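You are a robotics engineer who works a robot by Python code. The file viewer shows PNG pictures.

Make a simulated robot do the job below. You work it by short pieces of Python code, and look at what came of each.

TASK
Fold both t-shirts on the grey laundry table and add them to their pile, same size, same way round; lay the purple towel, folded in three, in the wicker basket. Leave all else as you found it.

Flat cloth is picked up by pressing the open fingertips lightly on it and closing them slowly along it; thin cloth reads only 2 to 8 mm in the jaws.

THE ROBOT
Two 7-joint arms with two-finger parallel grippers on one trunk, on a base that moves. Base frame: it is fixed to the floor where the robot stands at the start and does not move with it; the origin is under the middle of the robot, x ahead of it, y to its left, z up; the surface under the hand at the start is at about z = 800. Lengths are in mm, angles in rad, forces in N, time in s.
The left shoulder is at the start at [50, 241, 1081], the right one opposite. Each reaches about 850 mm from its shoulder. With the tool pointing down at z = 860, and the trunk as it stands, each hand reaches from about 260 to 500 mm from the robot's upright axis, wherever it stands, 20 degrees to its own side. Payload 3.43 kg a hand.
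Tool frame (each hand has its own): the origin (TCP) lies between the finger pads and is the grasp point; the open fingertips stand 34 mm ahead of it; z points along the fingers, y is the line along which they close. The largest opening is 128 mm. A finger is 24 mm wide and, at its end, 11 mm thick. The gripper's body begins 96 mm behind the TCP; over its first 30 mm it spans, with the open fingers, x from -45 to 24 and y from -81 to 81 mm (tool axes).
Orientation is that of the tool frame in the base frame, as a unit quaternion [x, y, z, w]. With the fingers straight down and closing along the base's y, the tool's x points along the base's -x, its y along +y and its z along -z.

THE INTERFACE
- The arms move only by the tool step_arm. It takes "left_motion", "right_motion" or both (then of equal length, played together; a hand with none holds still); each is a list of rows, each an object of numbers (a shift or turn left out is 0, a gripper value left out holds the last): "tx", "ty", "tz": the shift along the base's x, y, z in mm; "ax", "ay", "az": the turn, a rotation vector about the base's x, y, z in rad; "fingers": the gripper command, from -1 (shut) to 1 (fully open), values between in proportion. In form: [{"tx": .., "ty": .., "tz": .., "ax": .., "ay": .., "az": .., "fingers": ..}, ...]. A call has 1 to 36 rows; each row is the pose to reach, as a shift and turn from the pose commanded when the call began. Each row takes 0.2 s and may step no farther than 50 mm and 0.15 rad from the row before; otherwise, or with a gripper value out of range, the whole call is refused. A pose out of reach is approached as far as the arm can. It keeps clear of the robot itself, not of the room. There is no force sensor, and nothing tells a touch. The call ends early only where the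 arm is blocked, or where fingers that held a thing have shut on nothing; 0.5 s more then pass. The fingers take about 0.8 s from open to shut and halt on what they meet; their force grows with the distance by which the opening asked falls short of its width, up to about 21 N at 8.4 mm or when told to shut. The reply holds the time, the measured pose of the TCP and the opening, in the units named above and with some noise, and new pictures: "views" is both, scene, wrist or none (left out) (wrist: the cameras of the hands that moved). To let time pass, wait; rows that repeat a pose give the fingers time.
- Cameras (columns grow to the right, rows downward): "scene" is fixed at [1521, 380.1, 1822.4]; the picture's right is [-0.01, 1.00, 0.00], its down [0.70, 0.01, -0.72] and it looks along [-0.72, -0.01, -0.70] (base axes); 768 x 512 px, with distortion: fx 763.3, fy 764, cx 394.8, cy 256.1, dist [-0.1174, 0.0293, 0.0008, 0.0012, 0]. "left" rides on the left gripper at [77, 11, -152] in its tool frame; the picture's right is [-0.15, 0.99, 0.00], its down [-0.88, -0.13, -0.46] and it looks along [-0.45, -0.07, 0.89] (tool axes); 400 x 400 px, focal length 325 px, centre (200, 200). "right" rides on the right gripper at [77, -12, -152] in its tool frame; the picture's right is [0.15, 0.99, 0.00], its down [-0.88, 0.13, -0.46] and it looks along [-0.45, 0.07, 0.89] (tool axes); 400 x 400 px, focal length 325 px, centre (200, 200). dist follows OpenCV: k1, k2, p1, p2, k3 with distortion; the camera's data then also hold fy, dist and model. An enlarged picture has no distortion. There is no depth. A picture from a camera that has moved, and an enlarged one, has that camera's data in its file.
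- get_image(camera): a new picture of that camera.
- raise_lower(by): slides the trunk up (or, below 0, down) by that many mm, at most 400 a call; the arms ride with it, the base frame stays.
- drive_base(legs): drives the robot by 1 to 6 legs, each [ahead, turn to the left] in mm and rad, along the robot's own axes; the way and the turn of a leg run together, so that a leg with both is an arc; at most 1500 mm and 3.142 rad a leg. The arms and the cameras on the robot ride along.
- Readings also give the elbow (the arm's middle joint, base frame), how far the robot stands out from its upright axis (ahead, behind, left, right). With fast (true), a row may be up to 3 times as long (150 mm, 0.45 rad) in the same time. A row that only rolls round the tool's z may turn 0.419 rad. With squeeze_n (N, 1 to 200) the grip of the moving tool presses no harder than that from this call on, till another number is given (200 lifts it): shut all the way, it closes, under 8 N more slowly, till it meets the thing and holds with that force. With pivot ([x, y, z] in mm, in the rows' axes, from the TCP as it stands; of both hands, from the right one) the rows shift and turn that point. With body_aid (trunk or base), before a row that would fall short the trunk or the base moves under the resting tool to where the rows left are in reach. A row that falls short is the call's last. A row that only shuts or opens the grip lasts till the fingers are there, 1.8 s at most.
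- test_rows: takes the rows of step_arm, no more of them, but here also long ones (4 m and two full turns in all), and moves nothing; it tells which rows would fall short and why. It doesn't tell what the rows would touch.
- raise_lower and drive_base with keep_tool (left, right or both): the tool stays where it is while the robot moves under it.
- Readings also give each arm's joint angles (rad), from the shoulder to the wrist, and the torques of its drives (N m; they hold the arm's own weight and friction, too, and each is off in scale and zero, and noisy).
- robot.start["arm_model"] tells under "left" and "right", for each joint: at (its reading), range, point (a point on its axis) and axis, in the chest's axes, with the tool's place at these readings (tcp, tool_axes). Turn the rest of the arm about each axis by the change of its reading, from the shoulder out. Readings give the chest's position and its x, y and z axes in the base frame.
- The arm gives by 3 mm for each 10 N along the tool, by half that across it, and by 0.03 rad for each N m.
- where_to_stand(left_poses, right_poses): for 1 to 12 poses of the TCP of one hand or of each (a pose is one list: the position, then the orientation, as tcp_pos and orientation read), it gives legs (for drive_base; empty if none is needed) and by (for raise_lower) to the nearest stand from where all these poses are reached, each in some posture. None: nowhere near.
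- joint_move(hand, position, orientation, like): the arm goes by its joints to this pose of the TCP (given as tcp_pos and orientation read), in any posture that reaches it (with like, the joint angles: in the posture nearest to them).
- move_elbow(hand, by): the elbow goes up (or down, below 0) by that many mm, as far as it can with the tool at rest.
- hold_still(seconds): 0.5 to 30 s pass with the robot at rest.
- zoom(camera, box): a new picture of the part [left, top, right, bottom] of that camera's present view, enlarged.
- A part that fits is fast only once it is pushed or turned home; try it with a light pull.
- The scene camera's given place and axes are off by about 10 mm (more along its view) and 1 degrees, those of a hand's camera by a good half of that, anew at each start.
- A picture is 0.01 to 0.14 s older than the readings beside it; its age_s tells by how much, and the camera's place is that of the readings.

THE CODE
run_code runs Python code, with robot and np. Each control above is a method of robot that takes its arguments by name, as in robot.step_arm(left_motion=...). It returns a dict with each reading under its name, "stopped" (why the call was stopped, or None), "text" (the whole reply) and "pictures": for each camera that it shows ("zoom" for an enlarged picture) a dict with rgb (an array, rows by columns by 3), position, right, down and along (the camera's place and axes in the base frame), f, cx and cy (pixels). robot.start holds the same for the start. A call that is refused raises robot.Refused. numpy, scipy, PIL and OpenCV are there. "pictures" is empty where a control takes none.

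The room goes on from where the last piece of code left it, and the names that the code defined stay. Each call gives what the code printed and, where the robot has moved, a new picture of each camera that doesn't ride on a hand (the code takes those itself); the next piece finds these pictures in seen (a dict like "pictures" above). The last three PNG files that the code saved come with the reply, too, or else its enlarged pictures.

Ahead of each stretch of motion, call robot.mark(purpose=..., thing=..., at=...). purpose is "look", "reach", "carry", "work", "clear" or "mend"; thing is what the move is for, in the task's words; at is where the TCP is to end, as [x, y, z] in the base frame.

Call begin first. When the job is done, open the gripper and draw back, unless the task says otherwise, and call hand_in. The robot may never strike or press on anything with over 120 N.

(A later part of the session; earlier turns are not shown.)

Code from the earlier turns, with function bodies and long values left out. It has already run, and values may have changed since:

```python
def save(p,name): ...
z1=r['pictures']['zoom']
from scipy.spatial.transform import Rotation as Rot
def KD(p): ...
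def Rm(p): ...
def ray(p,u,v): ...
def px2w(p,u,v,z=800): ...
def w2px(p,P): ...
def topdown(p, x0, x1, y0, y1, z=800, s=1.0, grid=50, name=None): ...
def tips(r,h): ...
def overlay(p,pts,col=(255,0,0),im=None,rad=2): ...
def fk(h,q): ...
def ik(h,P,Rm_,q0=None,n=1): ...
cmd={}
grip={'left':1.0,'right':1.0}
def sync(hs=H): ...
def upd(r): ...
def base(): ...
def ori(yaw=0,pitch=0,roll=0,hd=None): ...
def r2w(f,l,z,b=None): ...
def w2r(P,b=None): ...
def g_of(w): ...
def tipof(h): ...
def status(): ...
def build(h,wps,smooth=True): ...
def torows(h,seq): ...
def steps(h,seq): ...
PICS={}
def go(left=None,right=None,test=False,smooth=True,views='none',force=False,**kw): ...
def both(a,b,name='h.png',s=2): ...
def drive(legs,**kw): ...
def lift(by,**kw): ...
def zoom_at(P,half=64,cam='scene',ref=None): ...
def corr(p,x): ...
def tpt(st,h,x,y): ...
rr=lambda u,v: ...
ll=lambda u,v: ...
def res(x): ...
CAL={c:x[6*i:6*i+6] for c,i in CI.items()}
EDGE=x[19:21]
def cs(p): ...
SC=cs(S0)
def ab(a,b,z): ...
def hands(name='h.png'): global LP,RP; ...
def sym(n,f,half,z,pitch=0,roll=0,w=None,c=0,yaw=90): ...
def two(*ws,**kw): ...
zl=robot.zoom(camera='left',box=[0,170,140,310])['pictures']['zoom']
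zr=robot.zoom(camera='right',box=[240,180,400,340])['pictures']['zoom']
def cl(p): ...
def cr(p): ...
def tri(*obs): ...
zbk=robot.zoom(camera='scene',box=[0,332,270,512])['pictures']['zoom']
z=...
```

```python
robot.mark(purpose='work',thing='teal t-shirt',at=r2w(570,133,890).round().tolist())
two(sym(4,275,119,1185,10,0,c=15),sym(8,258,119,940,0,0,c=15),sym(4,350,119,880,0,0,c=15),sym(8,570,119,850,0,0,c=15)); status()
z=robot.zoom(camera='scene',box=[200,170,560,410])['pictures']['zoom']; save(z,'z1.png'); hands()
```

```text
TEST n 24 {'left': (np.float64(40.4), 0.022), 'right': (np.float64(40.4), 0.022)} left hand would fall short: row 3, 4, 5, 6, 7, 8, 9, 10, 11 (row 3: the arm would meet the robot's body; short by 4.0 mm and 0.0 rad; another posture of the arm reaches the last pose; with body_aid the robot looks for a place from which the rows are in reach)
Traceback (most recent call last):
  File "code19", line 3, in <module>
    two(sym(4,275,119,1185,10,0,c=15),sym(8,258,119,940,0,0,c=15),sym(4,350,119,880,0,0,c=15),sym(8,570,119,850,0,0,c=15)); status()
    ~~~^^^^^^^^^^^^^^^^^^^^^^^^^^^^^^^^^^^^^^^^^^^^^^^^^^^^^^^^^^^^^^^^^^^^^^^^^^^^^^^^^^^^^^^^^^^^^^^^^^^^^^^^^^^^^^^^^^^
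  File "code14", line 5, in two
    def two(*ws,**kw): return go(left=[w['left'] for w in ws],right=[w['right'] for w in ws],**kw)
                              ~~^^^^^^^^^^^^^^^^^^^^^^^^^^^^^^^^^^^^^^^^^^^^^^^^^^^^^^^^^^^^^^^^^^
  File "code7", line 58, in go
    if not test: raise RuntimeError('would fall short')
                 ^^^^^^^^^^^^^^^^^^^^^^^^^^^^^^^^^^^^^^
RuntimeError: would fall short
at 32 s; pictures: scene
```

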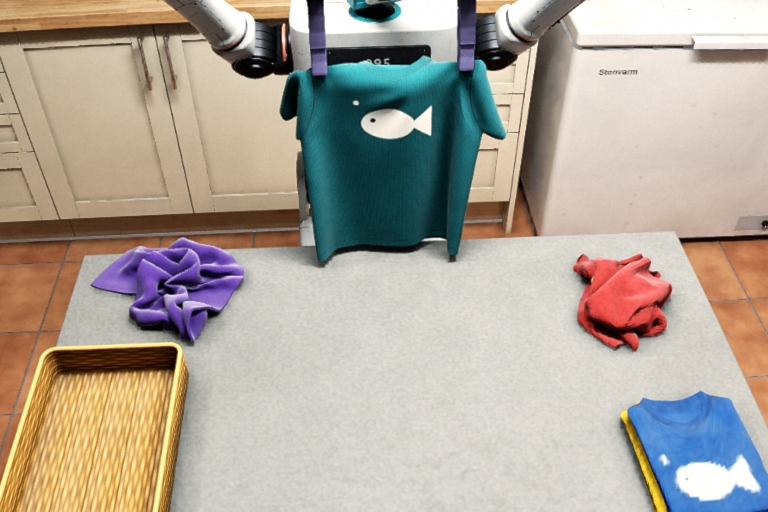

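```python
W=[sym(4,275,119,1185,0,8,c=15),sym(8,260,119,940,0,4,c=15),sym(4,350,119,880,0,0,c=15),sym(8,570,119,850,0,0,c=15)]
if not two(*W,test=True):
    W=[sym(3,285,119,1190,10,0,c=15),sym(8,258,119,940,0,0,c=15),sym(4,350,119,885,0,0,c=15),sym(8,570,119,850,0,0,c=15)]
two(*W); status()
z=robot.zoom(camera='scene',box=[200,170,560,410])['pictures']['zoom']; save(z,'z1.png'); hands()
```

```text
TEST n 24 {'left': (np.float64(40.4), 0.074), 'right': (np.float64(40.4), 0.074)} every row is in reach
left tip [649.9 512.1 849.7] rel [569. 133. 850.] err [-0.8 -0.6 -0.3] w 3.9 q [1.84, 0.34, -1.93, 1.16, -1.23, 1.43, -0.81] tau [17.16, 0.7, 5.6, -2.19, -0.37, 0.03, 0.08]
right tip [666.9 275.6 850.5] rel [ 569. -104.  851.] err [-0.5  0.2  0.5] w 4.9 q [1.83, 0.26, -1.92, 1.12, -1.21, 1.44, -0.78] tau [17.79, 0.28, 5.85, -1.83, -0.24, 0.01, 0.01]
base [ 91.5   338.6     0.071] chest z 1081.4 out [640.0, 280.0, 400.0, 380.0] t 37.0
at 37 s; pictures: scene, z1.png, h.png
```

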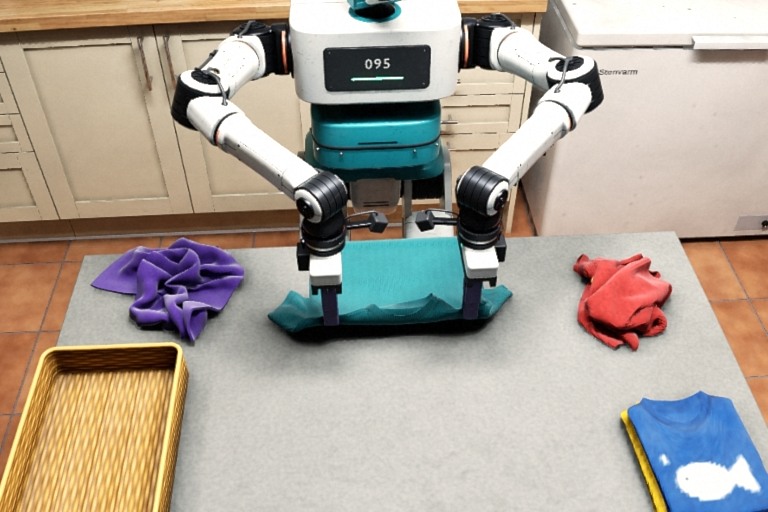

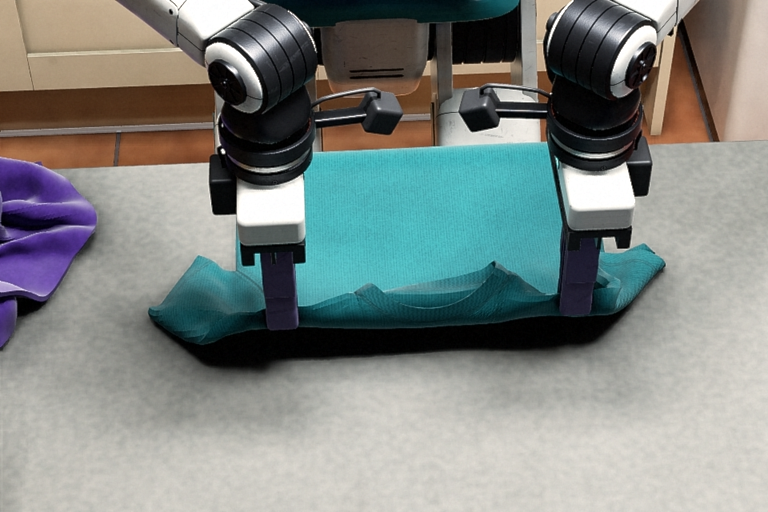

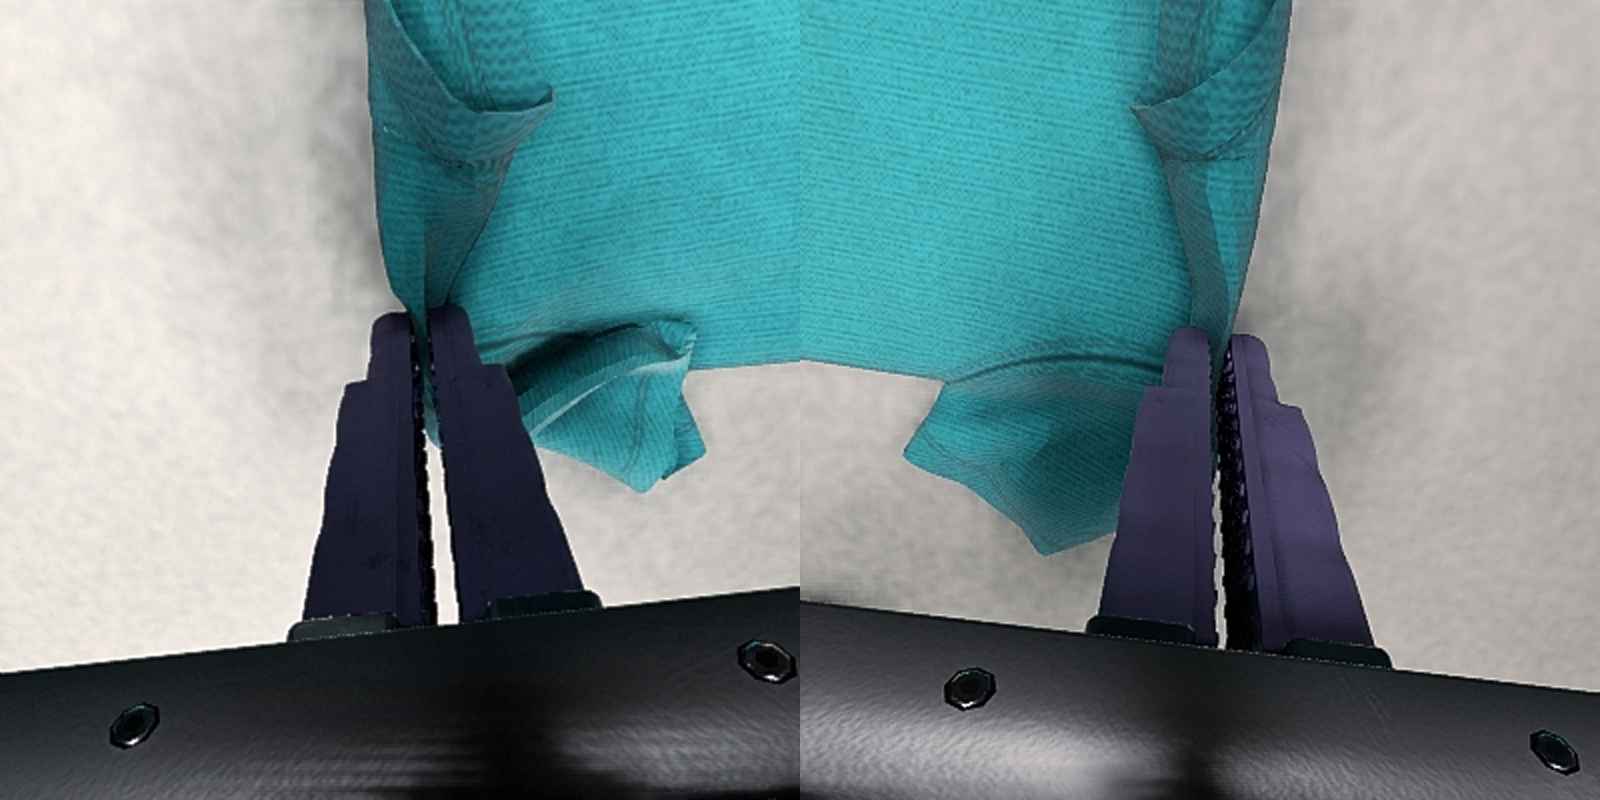

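```python
robot.mark(purpose='work',thing='teal t-shirt',at=r2w(720,133,846).round().tolist())
drive([[85,0]]); 
print(w2r([EDGE[0]+EDGE[1]*340,340,800]))
two(sym(4,634,119,815,0,0,c=15)); status()
z=robot.zoom(camera='scene',box=[200,200,560,440])['pictures']['zoom']; save(z,'z1.png'); hands()
```

```text
[239.95005602 -21.35768307 800.        ]
left tip [801.  523.4 815.4] rel [634. 134. 815.] err [-0.1 -0.3  0.4] w 3.9 q [1.68, 0.1, -1.92, 0.6, -1.23, 1.47, -1.11] tau [18.57, 1.05, 3.24, -1.89, -0.4, -0.04, 0.1]
right tip [818.3 286.5 815.7] rel [ 634. -104.  816.] err [-0.1  0.2  0.7] w 4.9 q [1.66, -0.01, -1.92, 0.48, -1.22, 1.49, -1.11] tau [19.3, 0.06, 3.62, -1.62, -0.29, -0.01, 0.0]
base [178.9   343.8     0.073] chest z 1081.4 out [700.0, 280.0, 320.0, 300.0] t 40.3
at 40 s; pictures: scene, z1.png, h.png
```

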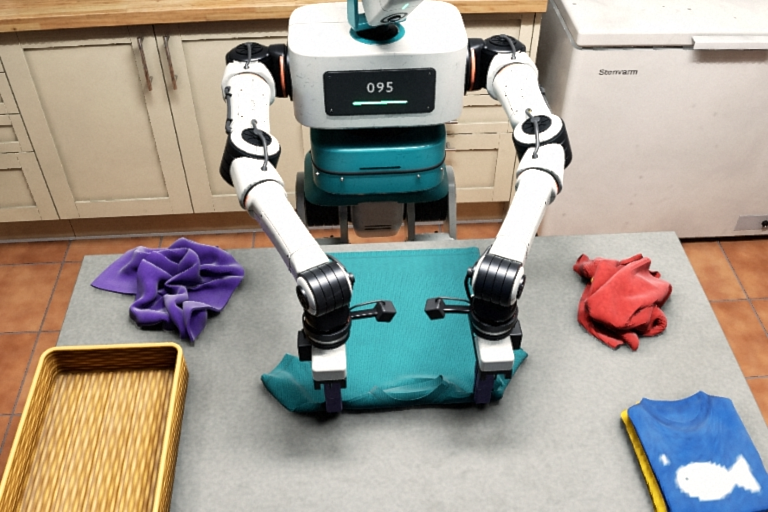

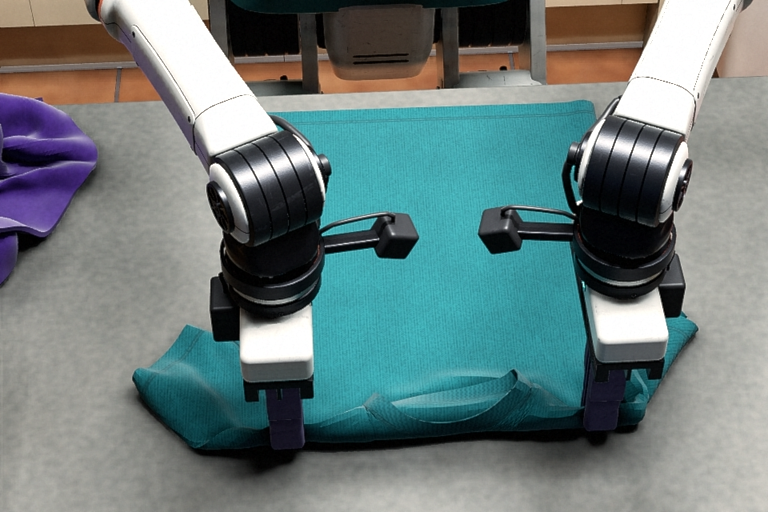

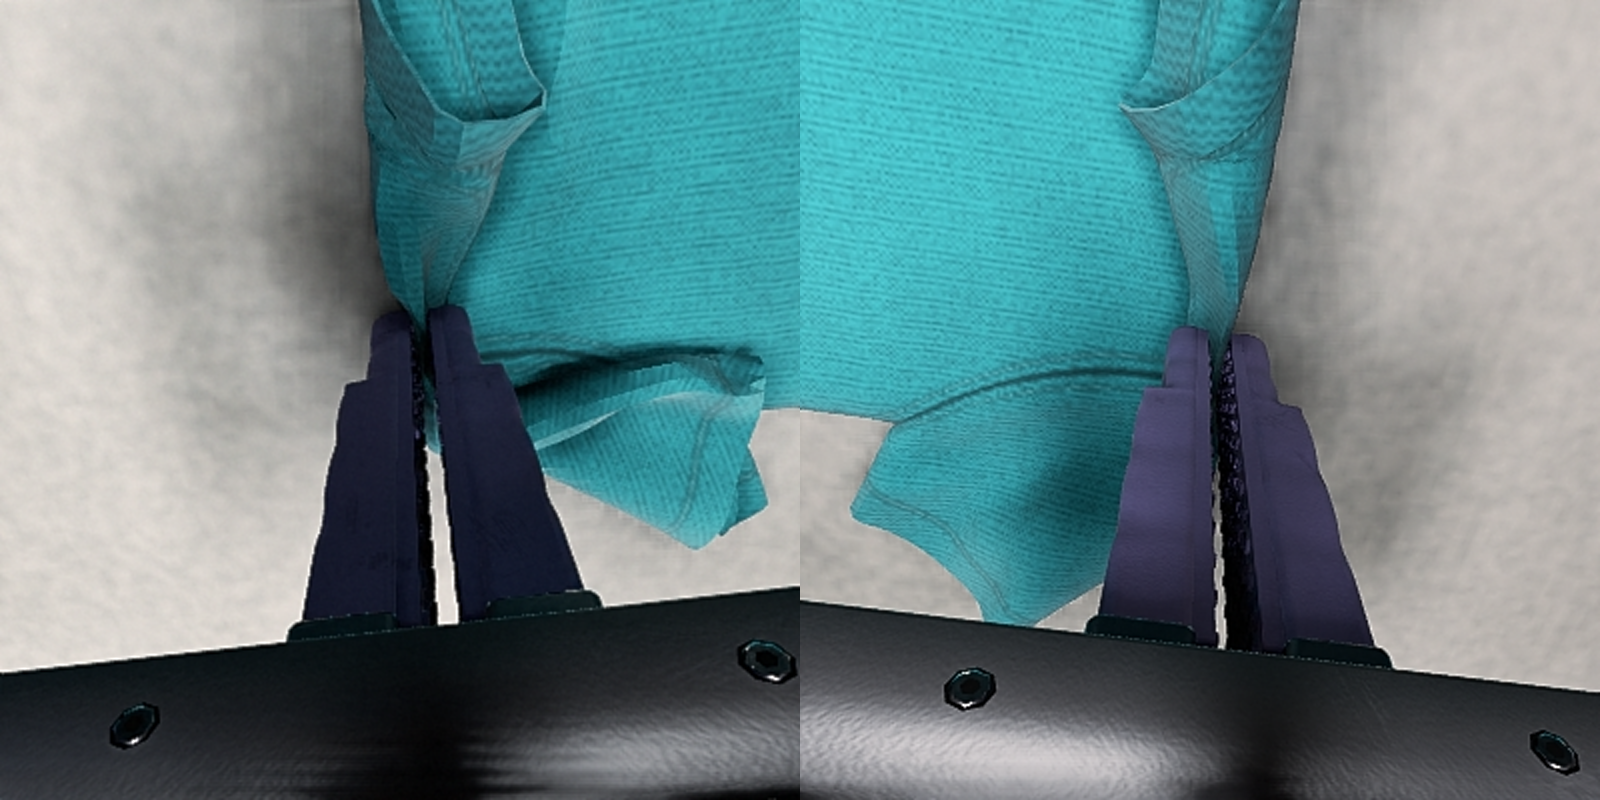

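```python
robot.mark(purpose='clear',thing='teal t-shirt',at=r2w(700,133,880).round().tolist())
two(sym(3,652,119,816,8,0,w=40,c=15),sym(4,722,119,820,24,0,w=40,c=15),sym(3,735,135,880,28,0,w=40,c=15)); status()
z=robot.zoom(camera='scene',box=[200,240,560,480])['pictures']['zoom']; save(z,'z1.png'); hands()
```

```text
left tip [901.1 547.5 880.2] rel [735. 150. 880.] err [0.  0.5 0.2] w 40.3 q [1.8, 0.24, -1.96, 0.89, -1.49, 1.06, -0.9] tau [17.81, -0.41, 5.08, -2.67, -0.37, -0.4, 0.05]
right tip [920.9 277.7 880.2] rel [ 735. -120.  880.] err [0.1 0.  0.2] w 39.9 q [1.8, 0.16, -1.98, 0.83, -1.47, 1.07, -0.87] tau [18.66, -0.75, 5.81, -2.33, -0.19, -0.34, -0.08]
base [178.9   343.8     0.073] chest z 1081.3 out [760.0, 280.0, 370.0, 350.0] t 42.9
at 43 s; pictures: scene, z1.png, h.png
```

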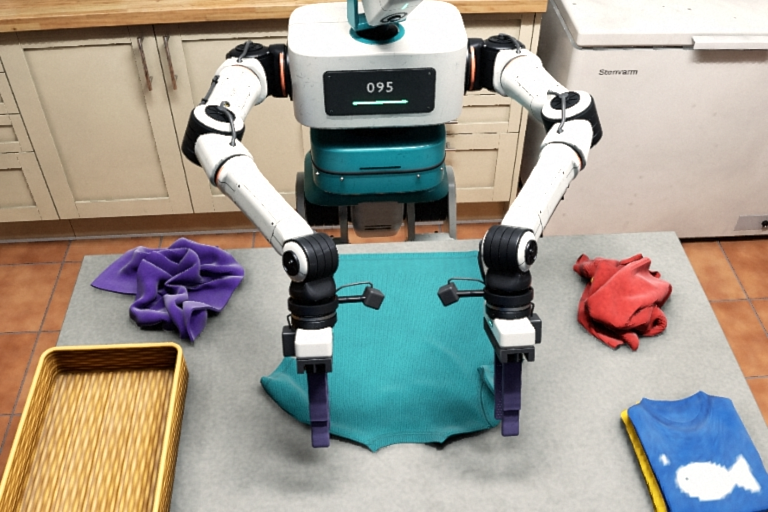

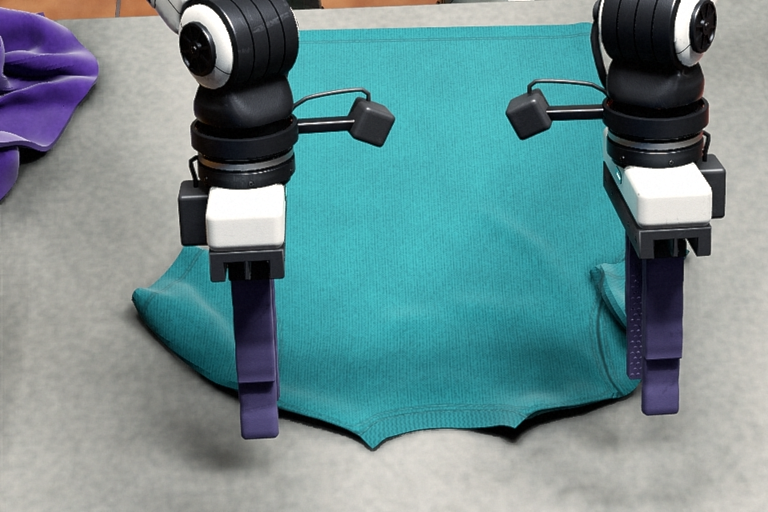

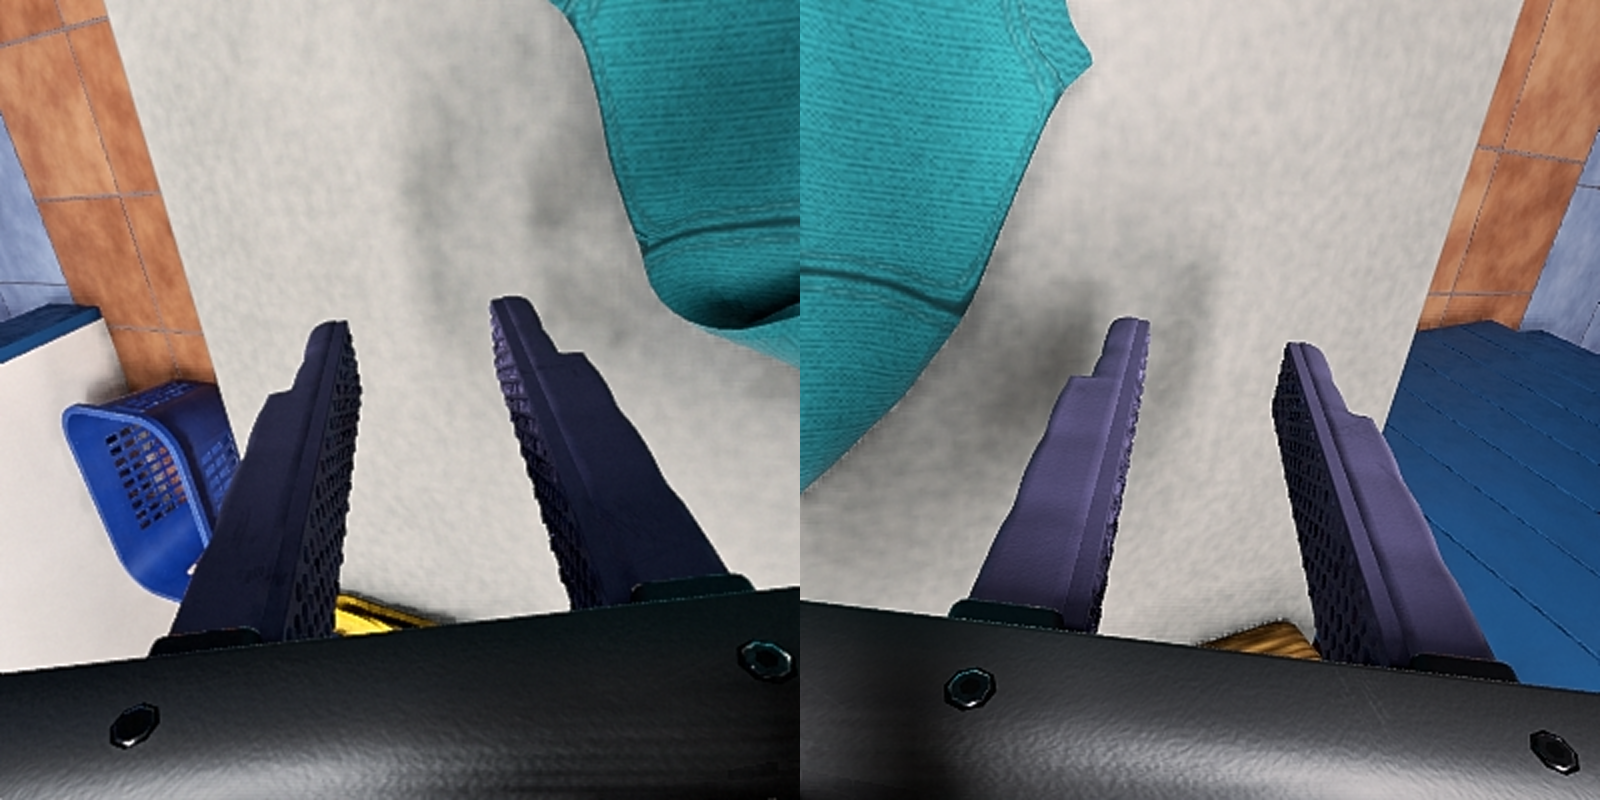

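```python
robot.mark(purpose='reach',thing='teal t-shirt',at=r2w(575,-215,934).round().tolist())
go(left=[(7,r2w(480,60,930),ori(45,10),None),(7,r2w(295,-125,900),ori(0),34)],right=[(7,r2w(640,-190,920),ori(-135,12),None),(7,r2w(575,-205,900),ori(-180),34)]); status()
def scene(name='top.png',f0=200,f1=800,l0=-350,l1=400,z=803,s=1.4,box=None):
    # top-down view in the robot's axes, from an enlarged scene picture
    b=base(); cor=np.array([r2w(f,l,z) for f in (f0,f1) for l in (l0,l1)]); uv=w2px(SC,cor)
    u0,v0=np.clip(uv.min(0),0,[768,512]); u1,v1=np.clip(uv.max(0),0,[768,512])
    w=max(u1-u0,(v1-v0)*1.5); cu=np.clip((u0+u1)/2,w/2,768-w/2); cv=np.clip((v0+v1)/2,w/3,512-w/3)
    p=robot.zoom(camera='scene',box=[int(cu-w/2),int(cv-w/3),int(cu+w/2),int(cv+w/3)])['pictures']['zoom']
    global ZS; ZS=cs(p)
    return topr(ZS,f0,f1,l0,l1,z,s,name)
def inrob(p):
    b=base(); Rz=Rot.from_euler('z',-b[2]); q=dict(p)
    q['position']=w2r(p['position'])
    for k in ('right','down','along'): q[k]=Rz.apply(p[k])
    return q
def topr(p,f0,f1,l0,l1,z=803,s=1.4,name=None,grid=50): return topdown(inrob(p),f0,f1,l0,l1,z=z,s=s,name=name,grid=grid)
scene(); hands()
```

```text
left tip [482.1 241.  900. ] rel [ 295. -125.  900.] err [-0.2  0.5  0. ] w 34.3 q [2.02, -0.16, -1.66, 1.62, -1.13, 1.4, -1.42] tau [10.42, 3.93, 6.85, -2.17, -0.15, -0.12, 0.06]
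right tip [767.1 181.2 900.2] rel [ 575. -205.  900.] err [-0.1  0.   0.2] w 33.9 q [2.0, 0.43, -2.07, 1.13, -1.09, 1.47, 0.58] tau [16.36, -2.05, 6.28, -2.49, -0.05, -0.03, -0.08]
base [179.    343.8     0.073] chest z 1081.8 out [680.0, 280.0, 300.0, 430.0] t 46.4
at 46 s; pictures: scene, top.png, h.png
```

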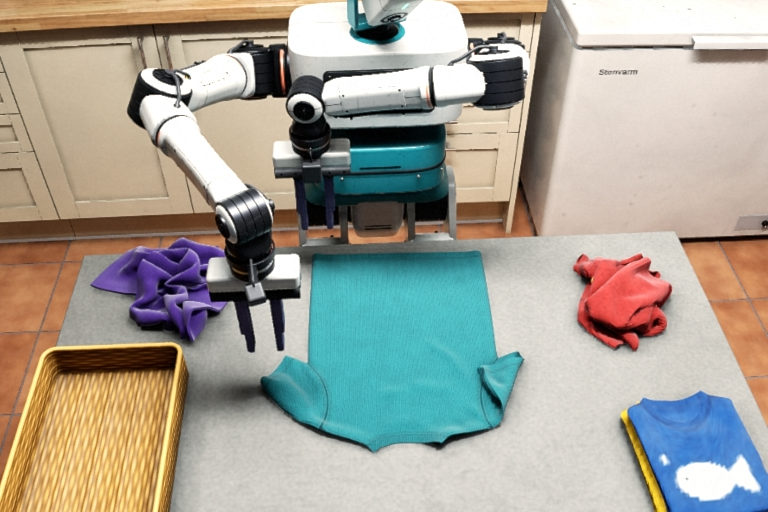

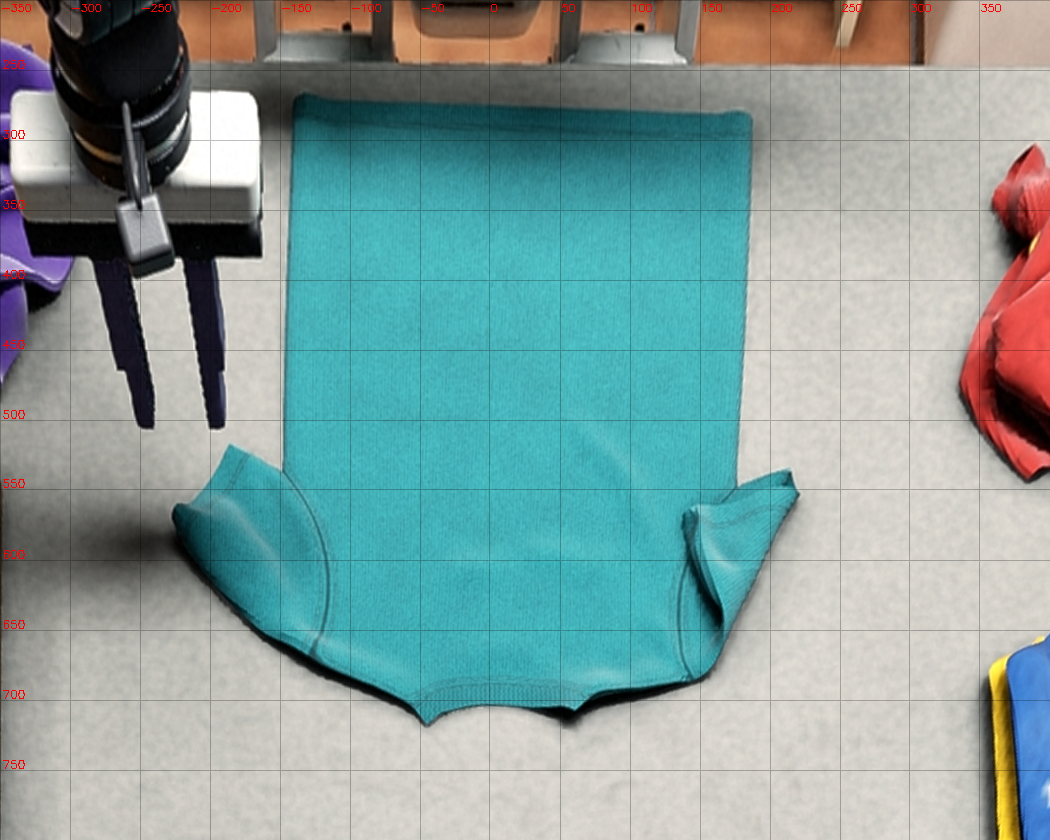

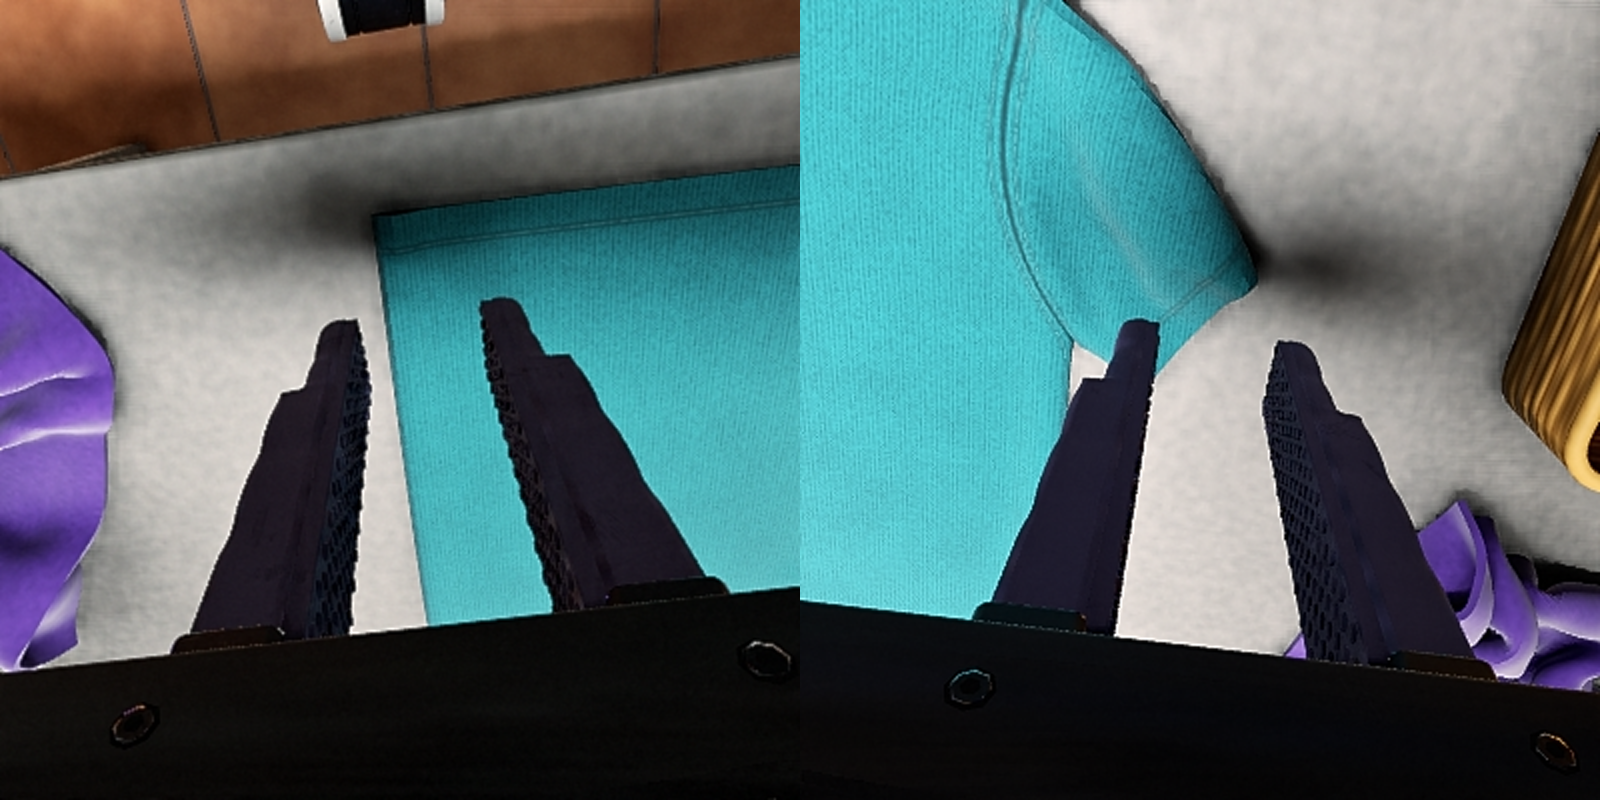

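```python
def pinchw(P,R,w,dirv,zc=799.5,n0=4,shift=None):
    # down onto P (jaw centre), then close while the finger on the side dirv stays put
    P=np.array(P,float); d=np.array(dirv,float); sh=(w/2-3) if shift is None else shift
    return [(n0,np.r_[P[:2],zc+14],R,w),(2,np.r_[P[:2],zc],None,None),(1,None,None,None),(7,np.r_[P[:2]+d[:2]*sh,zc],None,0),(2,None,None,None)]
def rv(f,l): return r2w(f,l,0)-r2w(0,0,0)
robot.mark(purpose='reach',thing='teal t-shirt',at=r2w(575,-195,834).round().tolist())
go(left=pinchw(r2w(289,-118,0),ori(-2),30,rv(0,1)),right=pinchw(r2w(575,-195,0),ori(-182),34,rv(0,1)),smooth=False); status(); hands()
```

```text
left tip [475.1 257.6 802.4] rel [ 289. -108.  802.] err [-0.1 -1.4  2.9] w 4.3 q [1.89, -0.16, -1.84, 1.75, -1.3, 1.21, -1.36] tau [9.65, 1.35, 3.77, -0.26, 0.12, 0.38, 0.12]
right tip [766.1 204.3 802.7] rel [ 575. -182.  803.] err [ 0.4 -0.8  3.2] w 6.4 q [1.83, 0.39, -2.1, 1.16, -1.16, 1.29, 0.69] tau [14.18, -1.92, 5.38, -0.72, 0.27, -0.19, -0.04]
base [179.    343.8     0.073] chest z 1081.7 out [680.0, 280.0, 300.0, 420.0] t 49.7
at 50 s; pictures: scene, h.png
```

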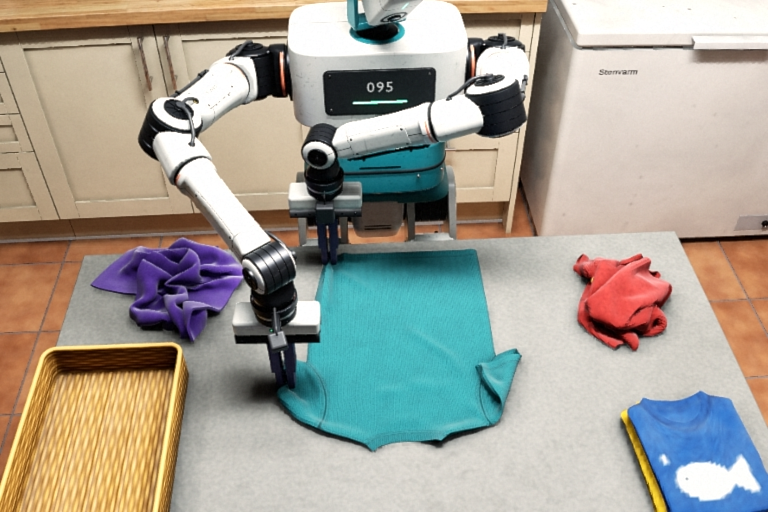

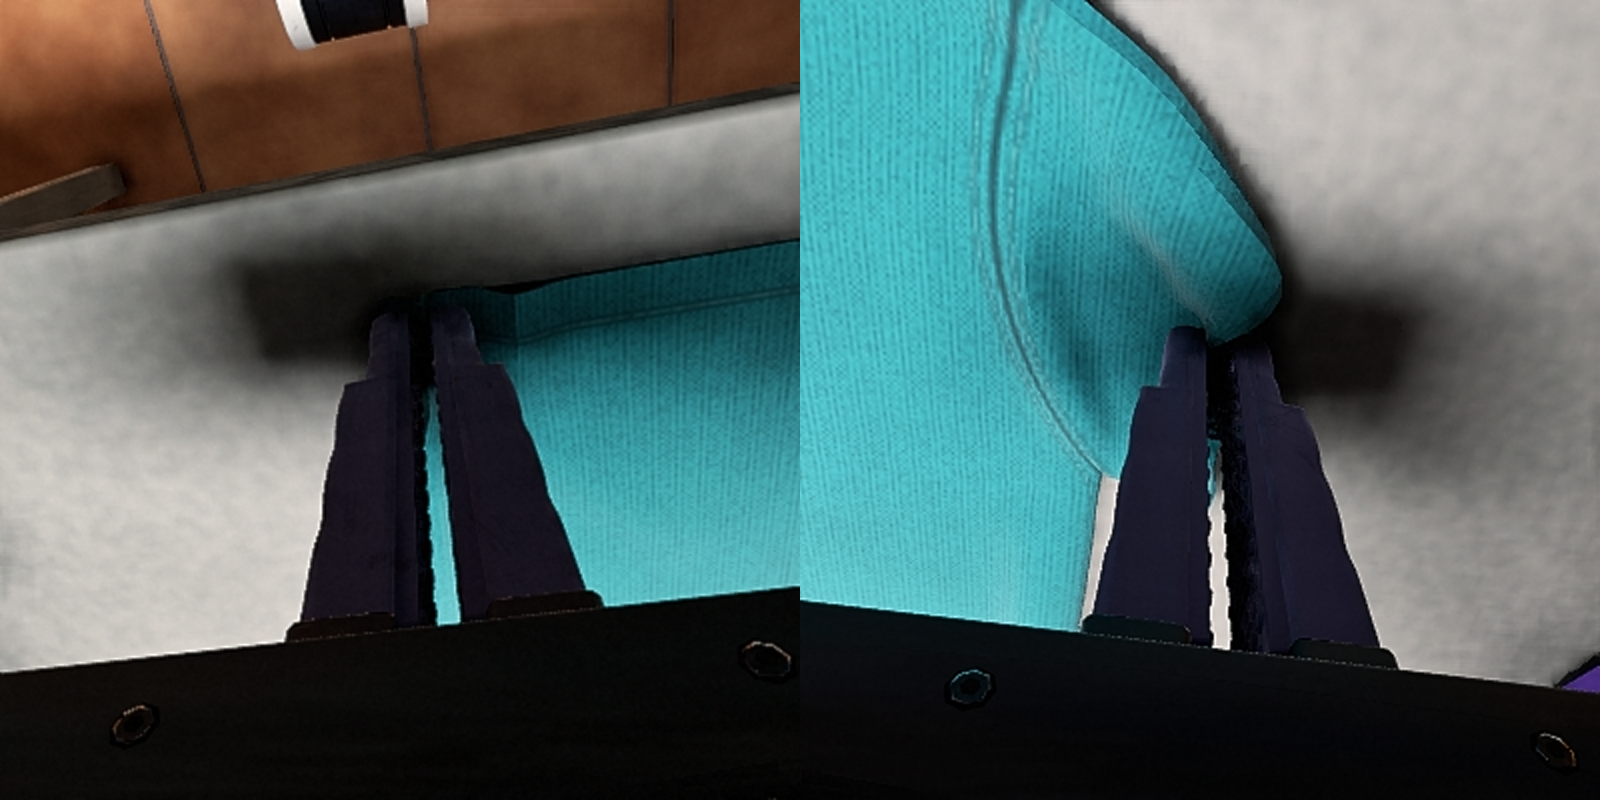

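```python
def arc(f0,l0,f1,l1,zend,apex,n,Rfun,z0=802):
    out=[]
    for i in range(1,n+1):
        t=i/n; th=np.pi*t; u=(1-np.cos(th))/2
        out.append((1,r2w(f0+(f1-f0)*u,l0+(l1-l0)*u,z0+(zend-z0)*u+apex*np.sin(th)),Rfun(t),None))
    return out
robot.mark(purpose='work',thing='teal t-shirt',at=r2w(581,13,854).round().tolist())
go(left=arc(289,-108,291,-38,822,26,12,lambda t:ori(-2,0,-30*t)),right=arc(575,-182,582,13,822,72,12,lambda t:ori(-182))); status(); scene(); hands()
```

```text
left tip [472.3 327.3 822.2] rel [291. -38. 822.] err [0.1 0.2 0.2] w 3.4 q [1.8, 0.55, -1.89, 2.31, -1.68, 0.78, -1.38] tau [10.96, -0.37, 6.1, -0.13, -0.09, -0.51, 0.13]
right tip [758.3 398.4 822.2] rel [582.  12. 822.] err [-0.3 -0.7  0.2] w 6.2 q [1.74, -0.16, -2.03, 0.64, -1.07, 1.43, 0.77] tau [18.11, 0.72, 4.66, -2.08, -0.02, -0.16, 0.0]
base [179.    343.8     0.073] chest z 1081.5 out [680.0, 280.0, 450.0, 300.0] t 52.6
at 53 s; pictures: scene, top.png, h.png
```

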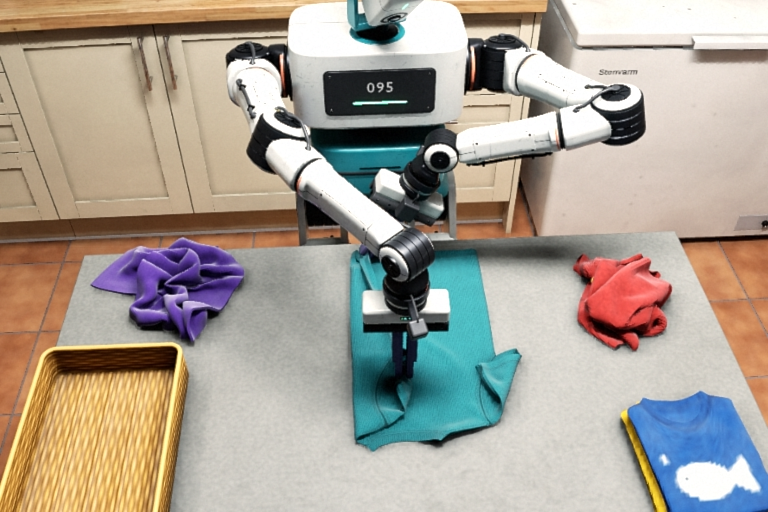

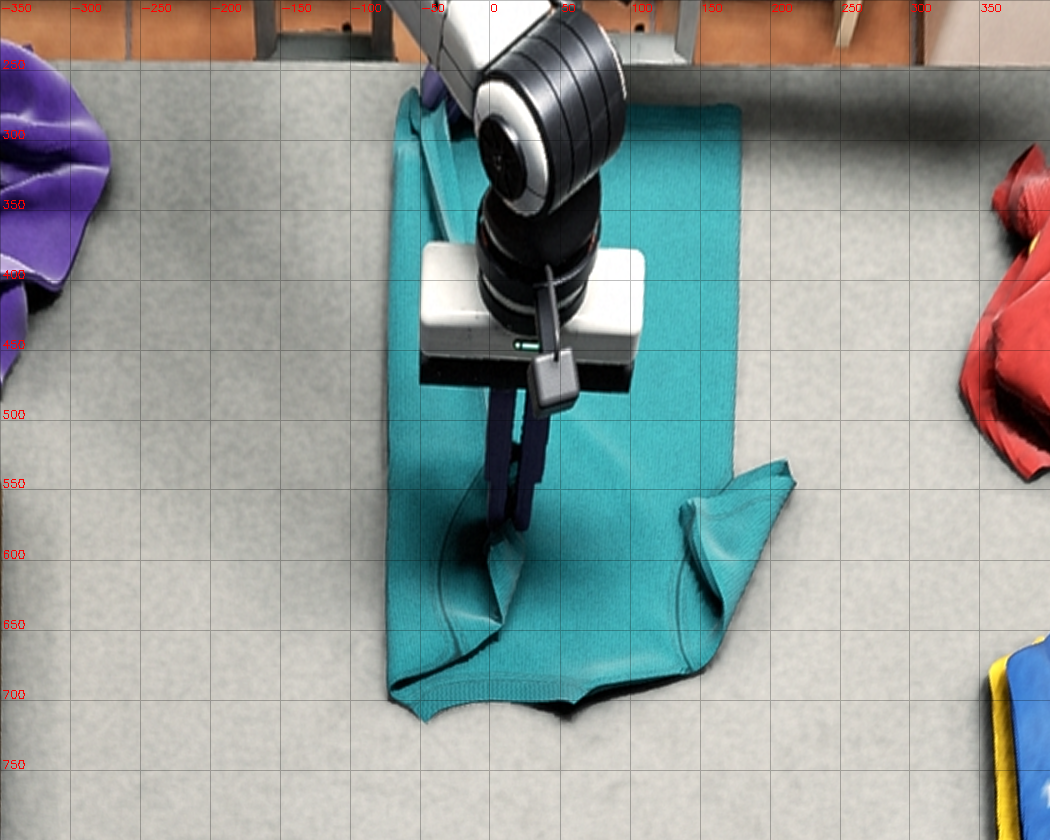

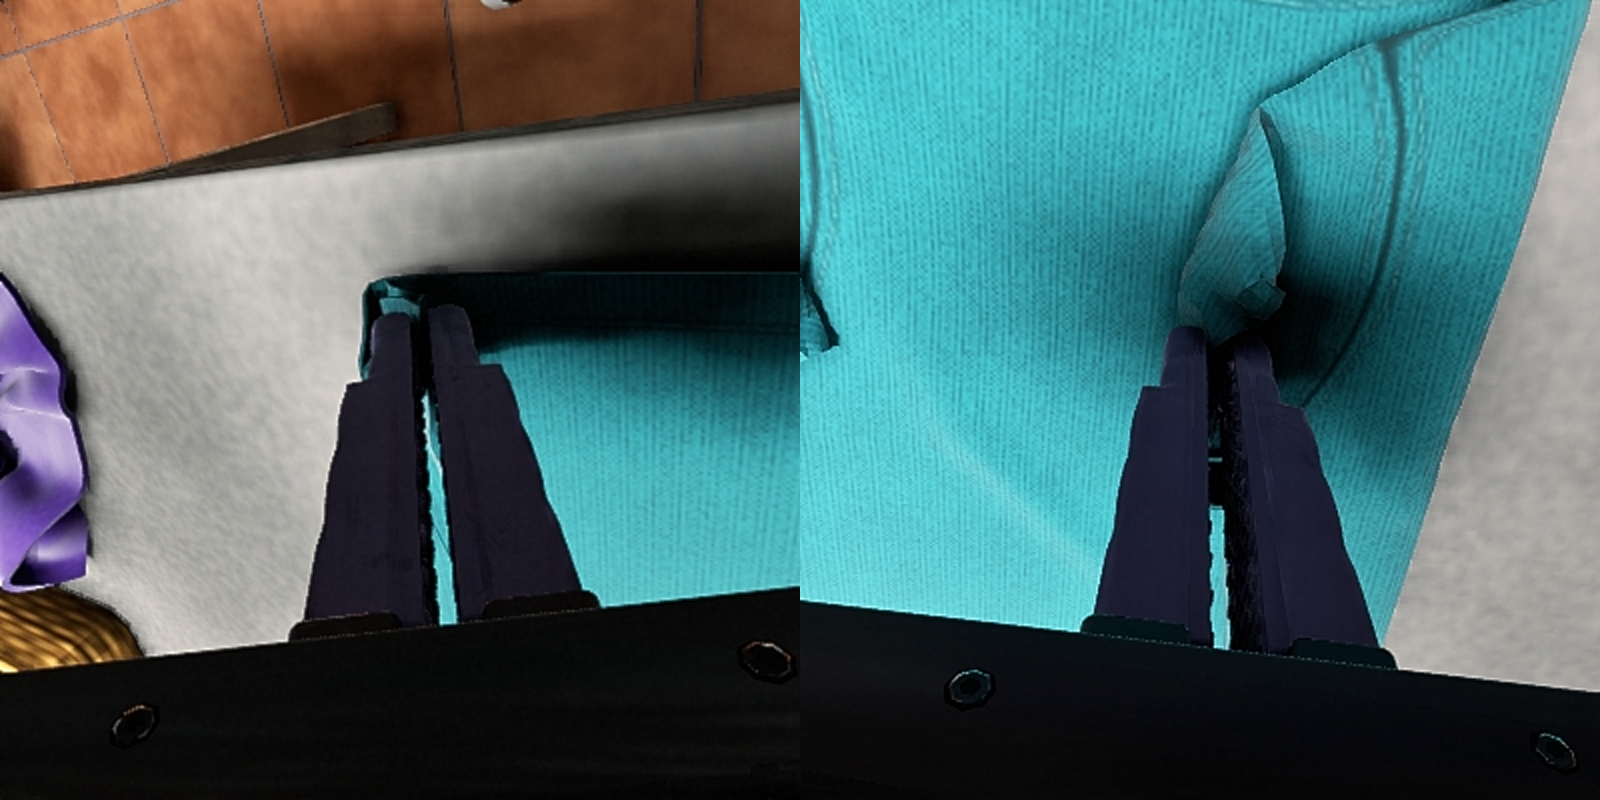

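```python
robot.mark(purpose='clear',thing='teal t-shirt',at=r2w(582,85,870).round().tolist())
go(left=[(3,r2w(291,-30,818),ori(-2,0,-18),26),(4,r2w(292,22,813),ori(-2,0,-3),None),(3,r2w(300,70,865),ori(15,0,0),30)],
   right=[(3,r2w(582,13,819),ori(-182,4),28),(4,r2w(584,75,818),ori(-182,14),None),(3,r2w(570,85,870),ori(-165,14),30)])
robot.mark(purpose='reach',thing='teal t-shirt',at=r2w(570,170,934).round().tolist())
Lw=[(6,r2w(390,300,915),ori(65),None),(5,r2w(540,270,915),ori(125),None),(5,r2w(590,185,900),ori(180),34)]
Rw=[(6,r2w(450,-20,915),ori(-105,5),None),(5,r2w(320,40,915),ori(-55),None),(5,r2w(298,155,890),ori(0),30)]
go(left=Lw,right=Rw); status(); scene(); hands()
```

```text
Traceback (most recent call last):
  File "code26", line 8, in <module>
    go(left=Lw,right=Rw); status(); scene(); hands()
    ~~^^^^^^^^^^^^^^^^^^
  File "code7", line 60, in go
    r=robot.step_arm(**args,views=views,**kw); upd(r); PICS.update(r['pictures'])
Refused: row 1 steps farther than a row can; nothing moved
at 55 s; pictures: scene
```

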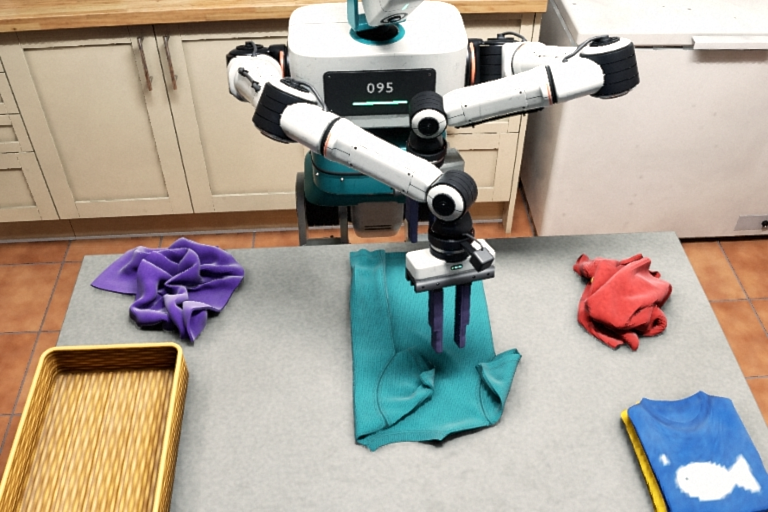

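```python
def go(left=None,right=None,test=False,smooth=True,views='none',force=False,**kw):
    W={h:list(w) for h,w in (('left',left),('right',right)) if w}
    lim=(147,0.44) if kw.get('fast') else (49,0.147)
    k=1.0
    while True:
        seqs={h:build(h,[(int(np.ceil(n*k-1e-6)),P,Rr,w) for n,P,Rr,w in W[h]],smooth) for h in W}
        st={h:steps(h,s) for h,s in seqs.items()}
        if all(a<=lim[0] and b<=lim[1] for a,b in st.values()) or k>4: break
        k+=0.05
    n=max(len(s) for s in seqs.values())
    for h in seqs: seqs[h]+= [seqs[h][-1]]*(n-len(seqs[h]))
    if n>36: raise RuntimeError('too many rows %d'%n)
    args={h+'_motion':torows(h,s) for h,s in seqs.items()}
    t=robot.test_rows(**args)['text']
    bad='short' in t
    if test or (bad and not force):
        print('TEST n',n,t[:700])
        if not test: raise RuntimeError('would fall short')
        return not bad
    r=robot.step_arm(**args,views=views,**kw); upd(r); PICS.update(r['pictures'])
    for h,s in seqs.items(): cmd[h]=(s[-1][0],s[-1][1]); grip[h]=s[-1][2]
    if r['stopped']:
        print('STOPPED',r['stopped']); print(r['text'][:600]); sync(list(seqs))
    return r
status()
robot.mark(purpose='reach',thing='teal t-shirt',at=r2w(590,185,934).round().tolist())
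Lw=[(8,r2w(390,300,915),ori(65),None),(7,r2w(540,270,915),ori(122),None),(7,r2w(590,185,900),ori(178),34)]
Rw=[(8,r2w(450,-20,915),ori(-105,5),None),(7,r2w(320,40,915),ori(-55),None),(7,r2w(298,155,890),ori(-2),30)]
go(left=Lw,right=Rw); status(); scene(); hands()
```

```text
left tip [473.1 435.7 865.4] rel [300.  70. 865.] err [-0.1  0.2  0.4] w 29.4 q [2.08, 0.45, -1.85, 2.22, -1.22, 1.27, -1.24] tau [10.01, -0.21, 5.6, -2.42, -0.07, -0.02, 0.05]
right tip [741.1 469.9 870.7] rel [570.  85. 871.] err [-0.2 -0.2  0.7] w 28.2 q [1.92, -0.21, -2.01, 0.93, -1.2, 1.27, 0.8] tau [15.71, 1.56, 5.41, -3.35, -0.18, -0.07, -0.04]
base [179.    343.8     0.073] chest z 1080.8 out [610.0, 280.0, 420.0, 300.0] t 55.2
left tip [754.2 571.6 900.8] rel [590. 185. 901.] err [0.3 0.3 0.8] w 32.4 q [2.0, 0.33, -2.14, 1.02, -1.0, 1.45, 0.51] tau [16.35, -0.77, 5.32, -3.07, 0.0, 0.03, 0.02]
right tip [464.8 520.1 889.7] rel [298. 155. 890.] err [-0.1 -0.1 -0.3] w 28.2 q [1.92, -0.25, -1.61, 1.5, -1.23, 1.48, -1.38] tau [12.07, 2.92, 7.22, -1.43, -0.08, -0.1, -0.02]
base [178.9   343.8     0.073] chest z 1081.6 out [690.0, 280.0, 400.0, 300.0] t 60.1
at 60 s; pictures: scene, top.png, h.png
```

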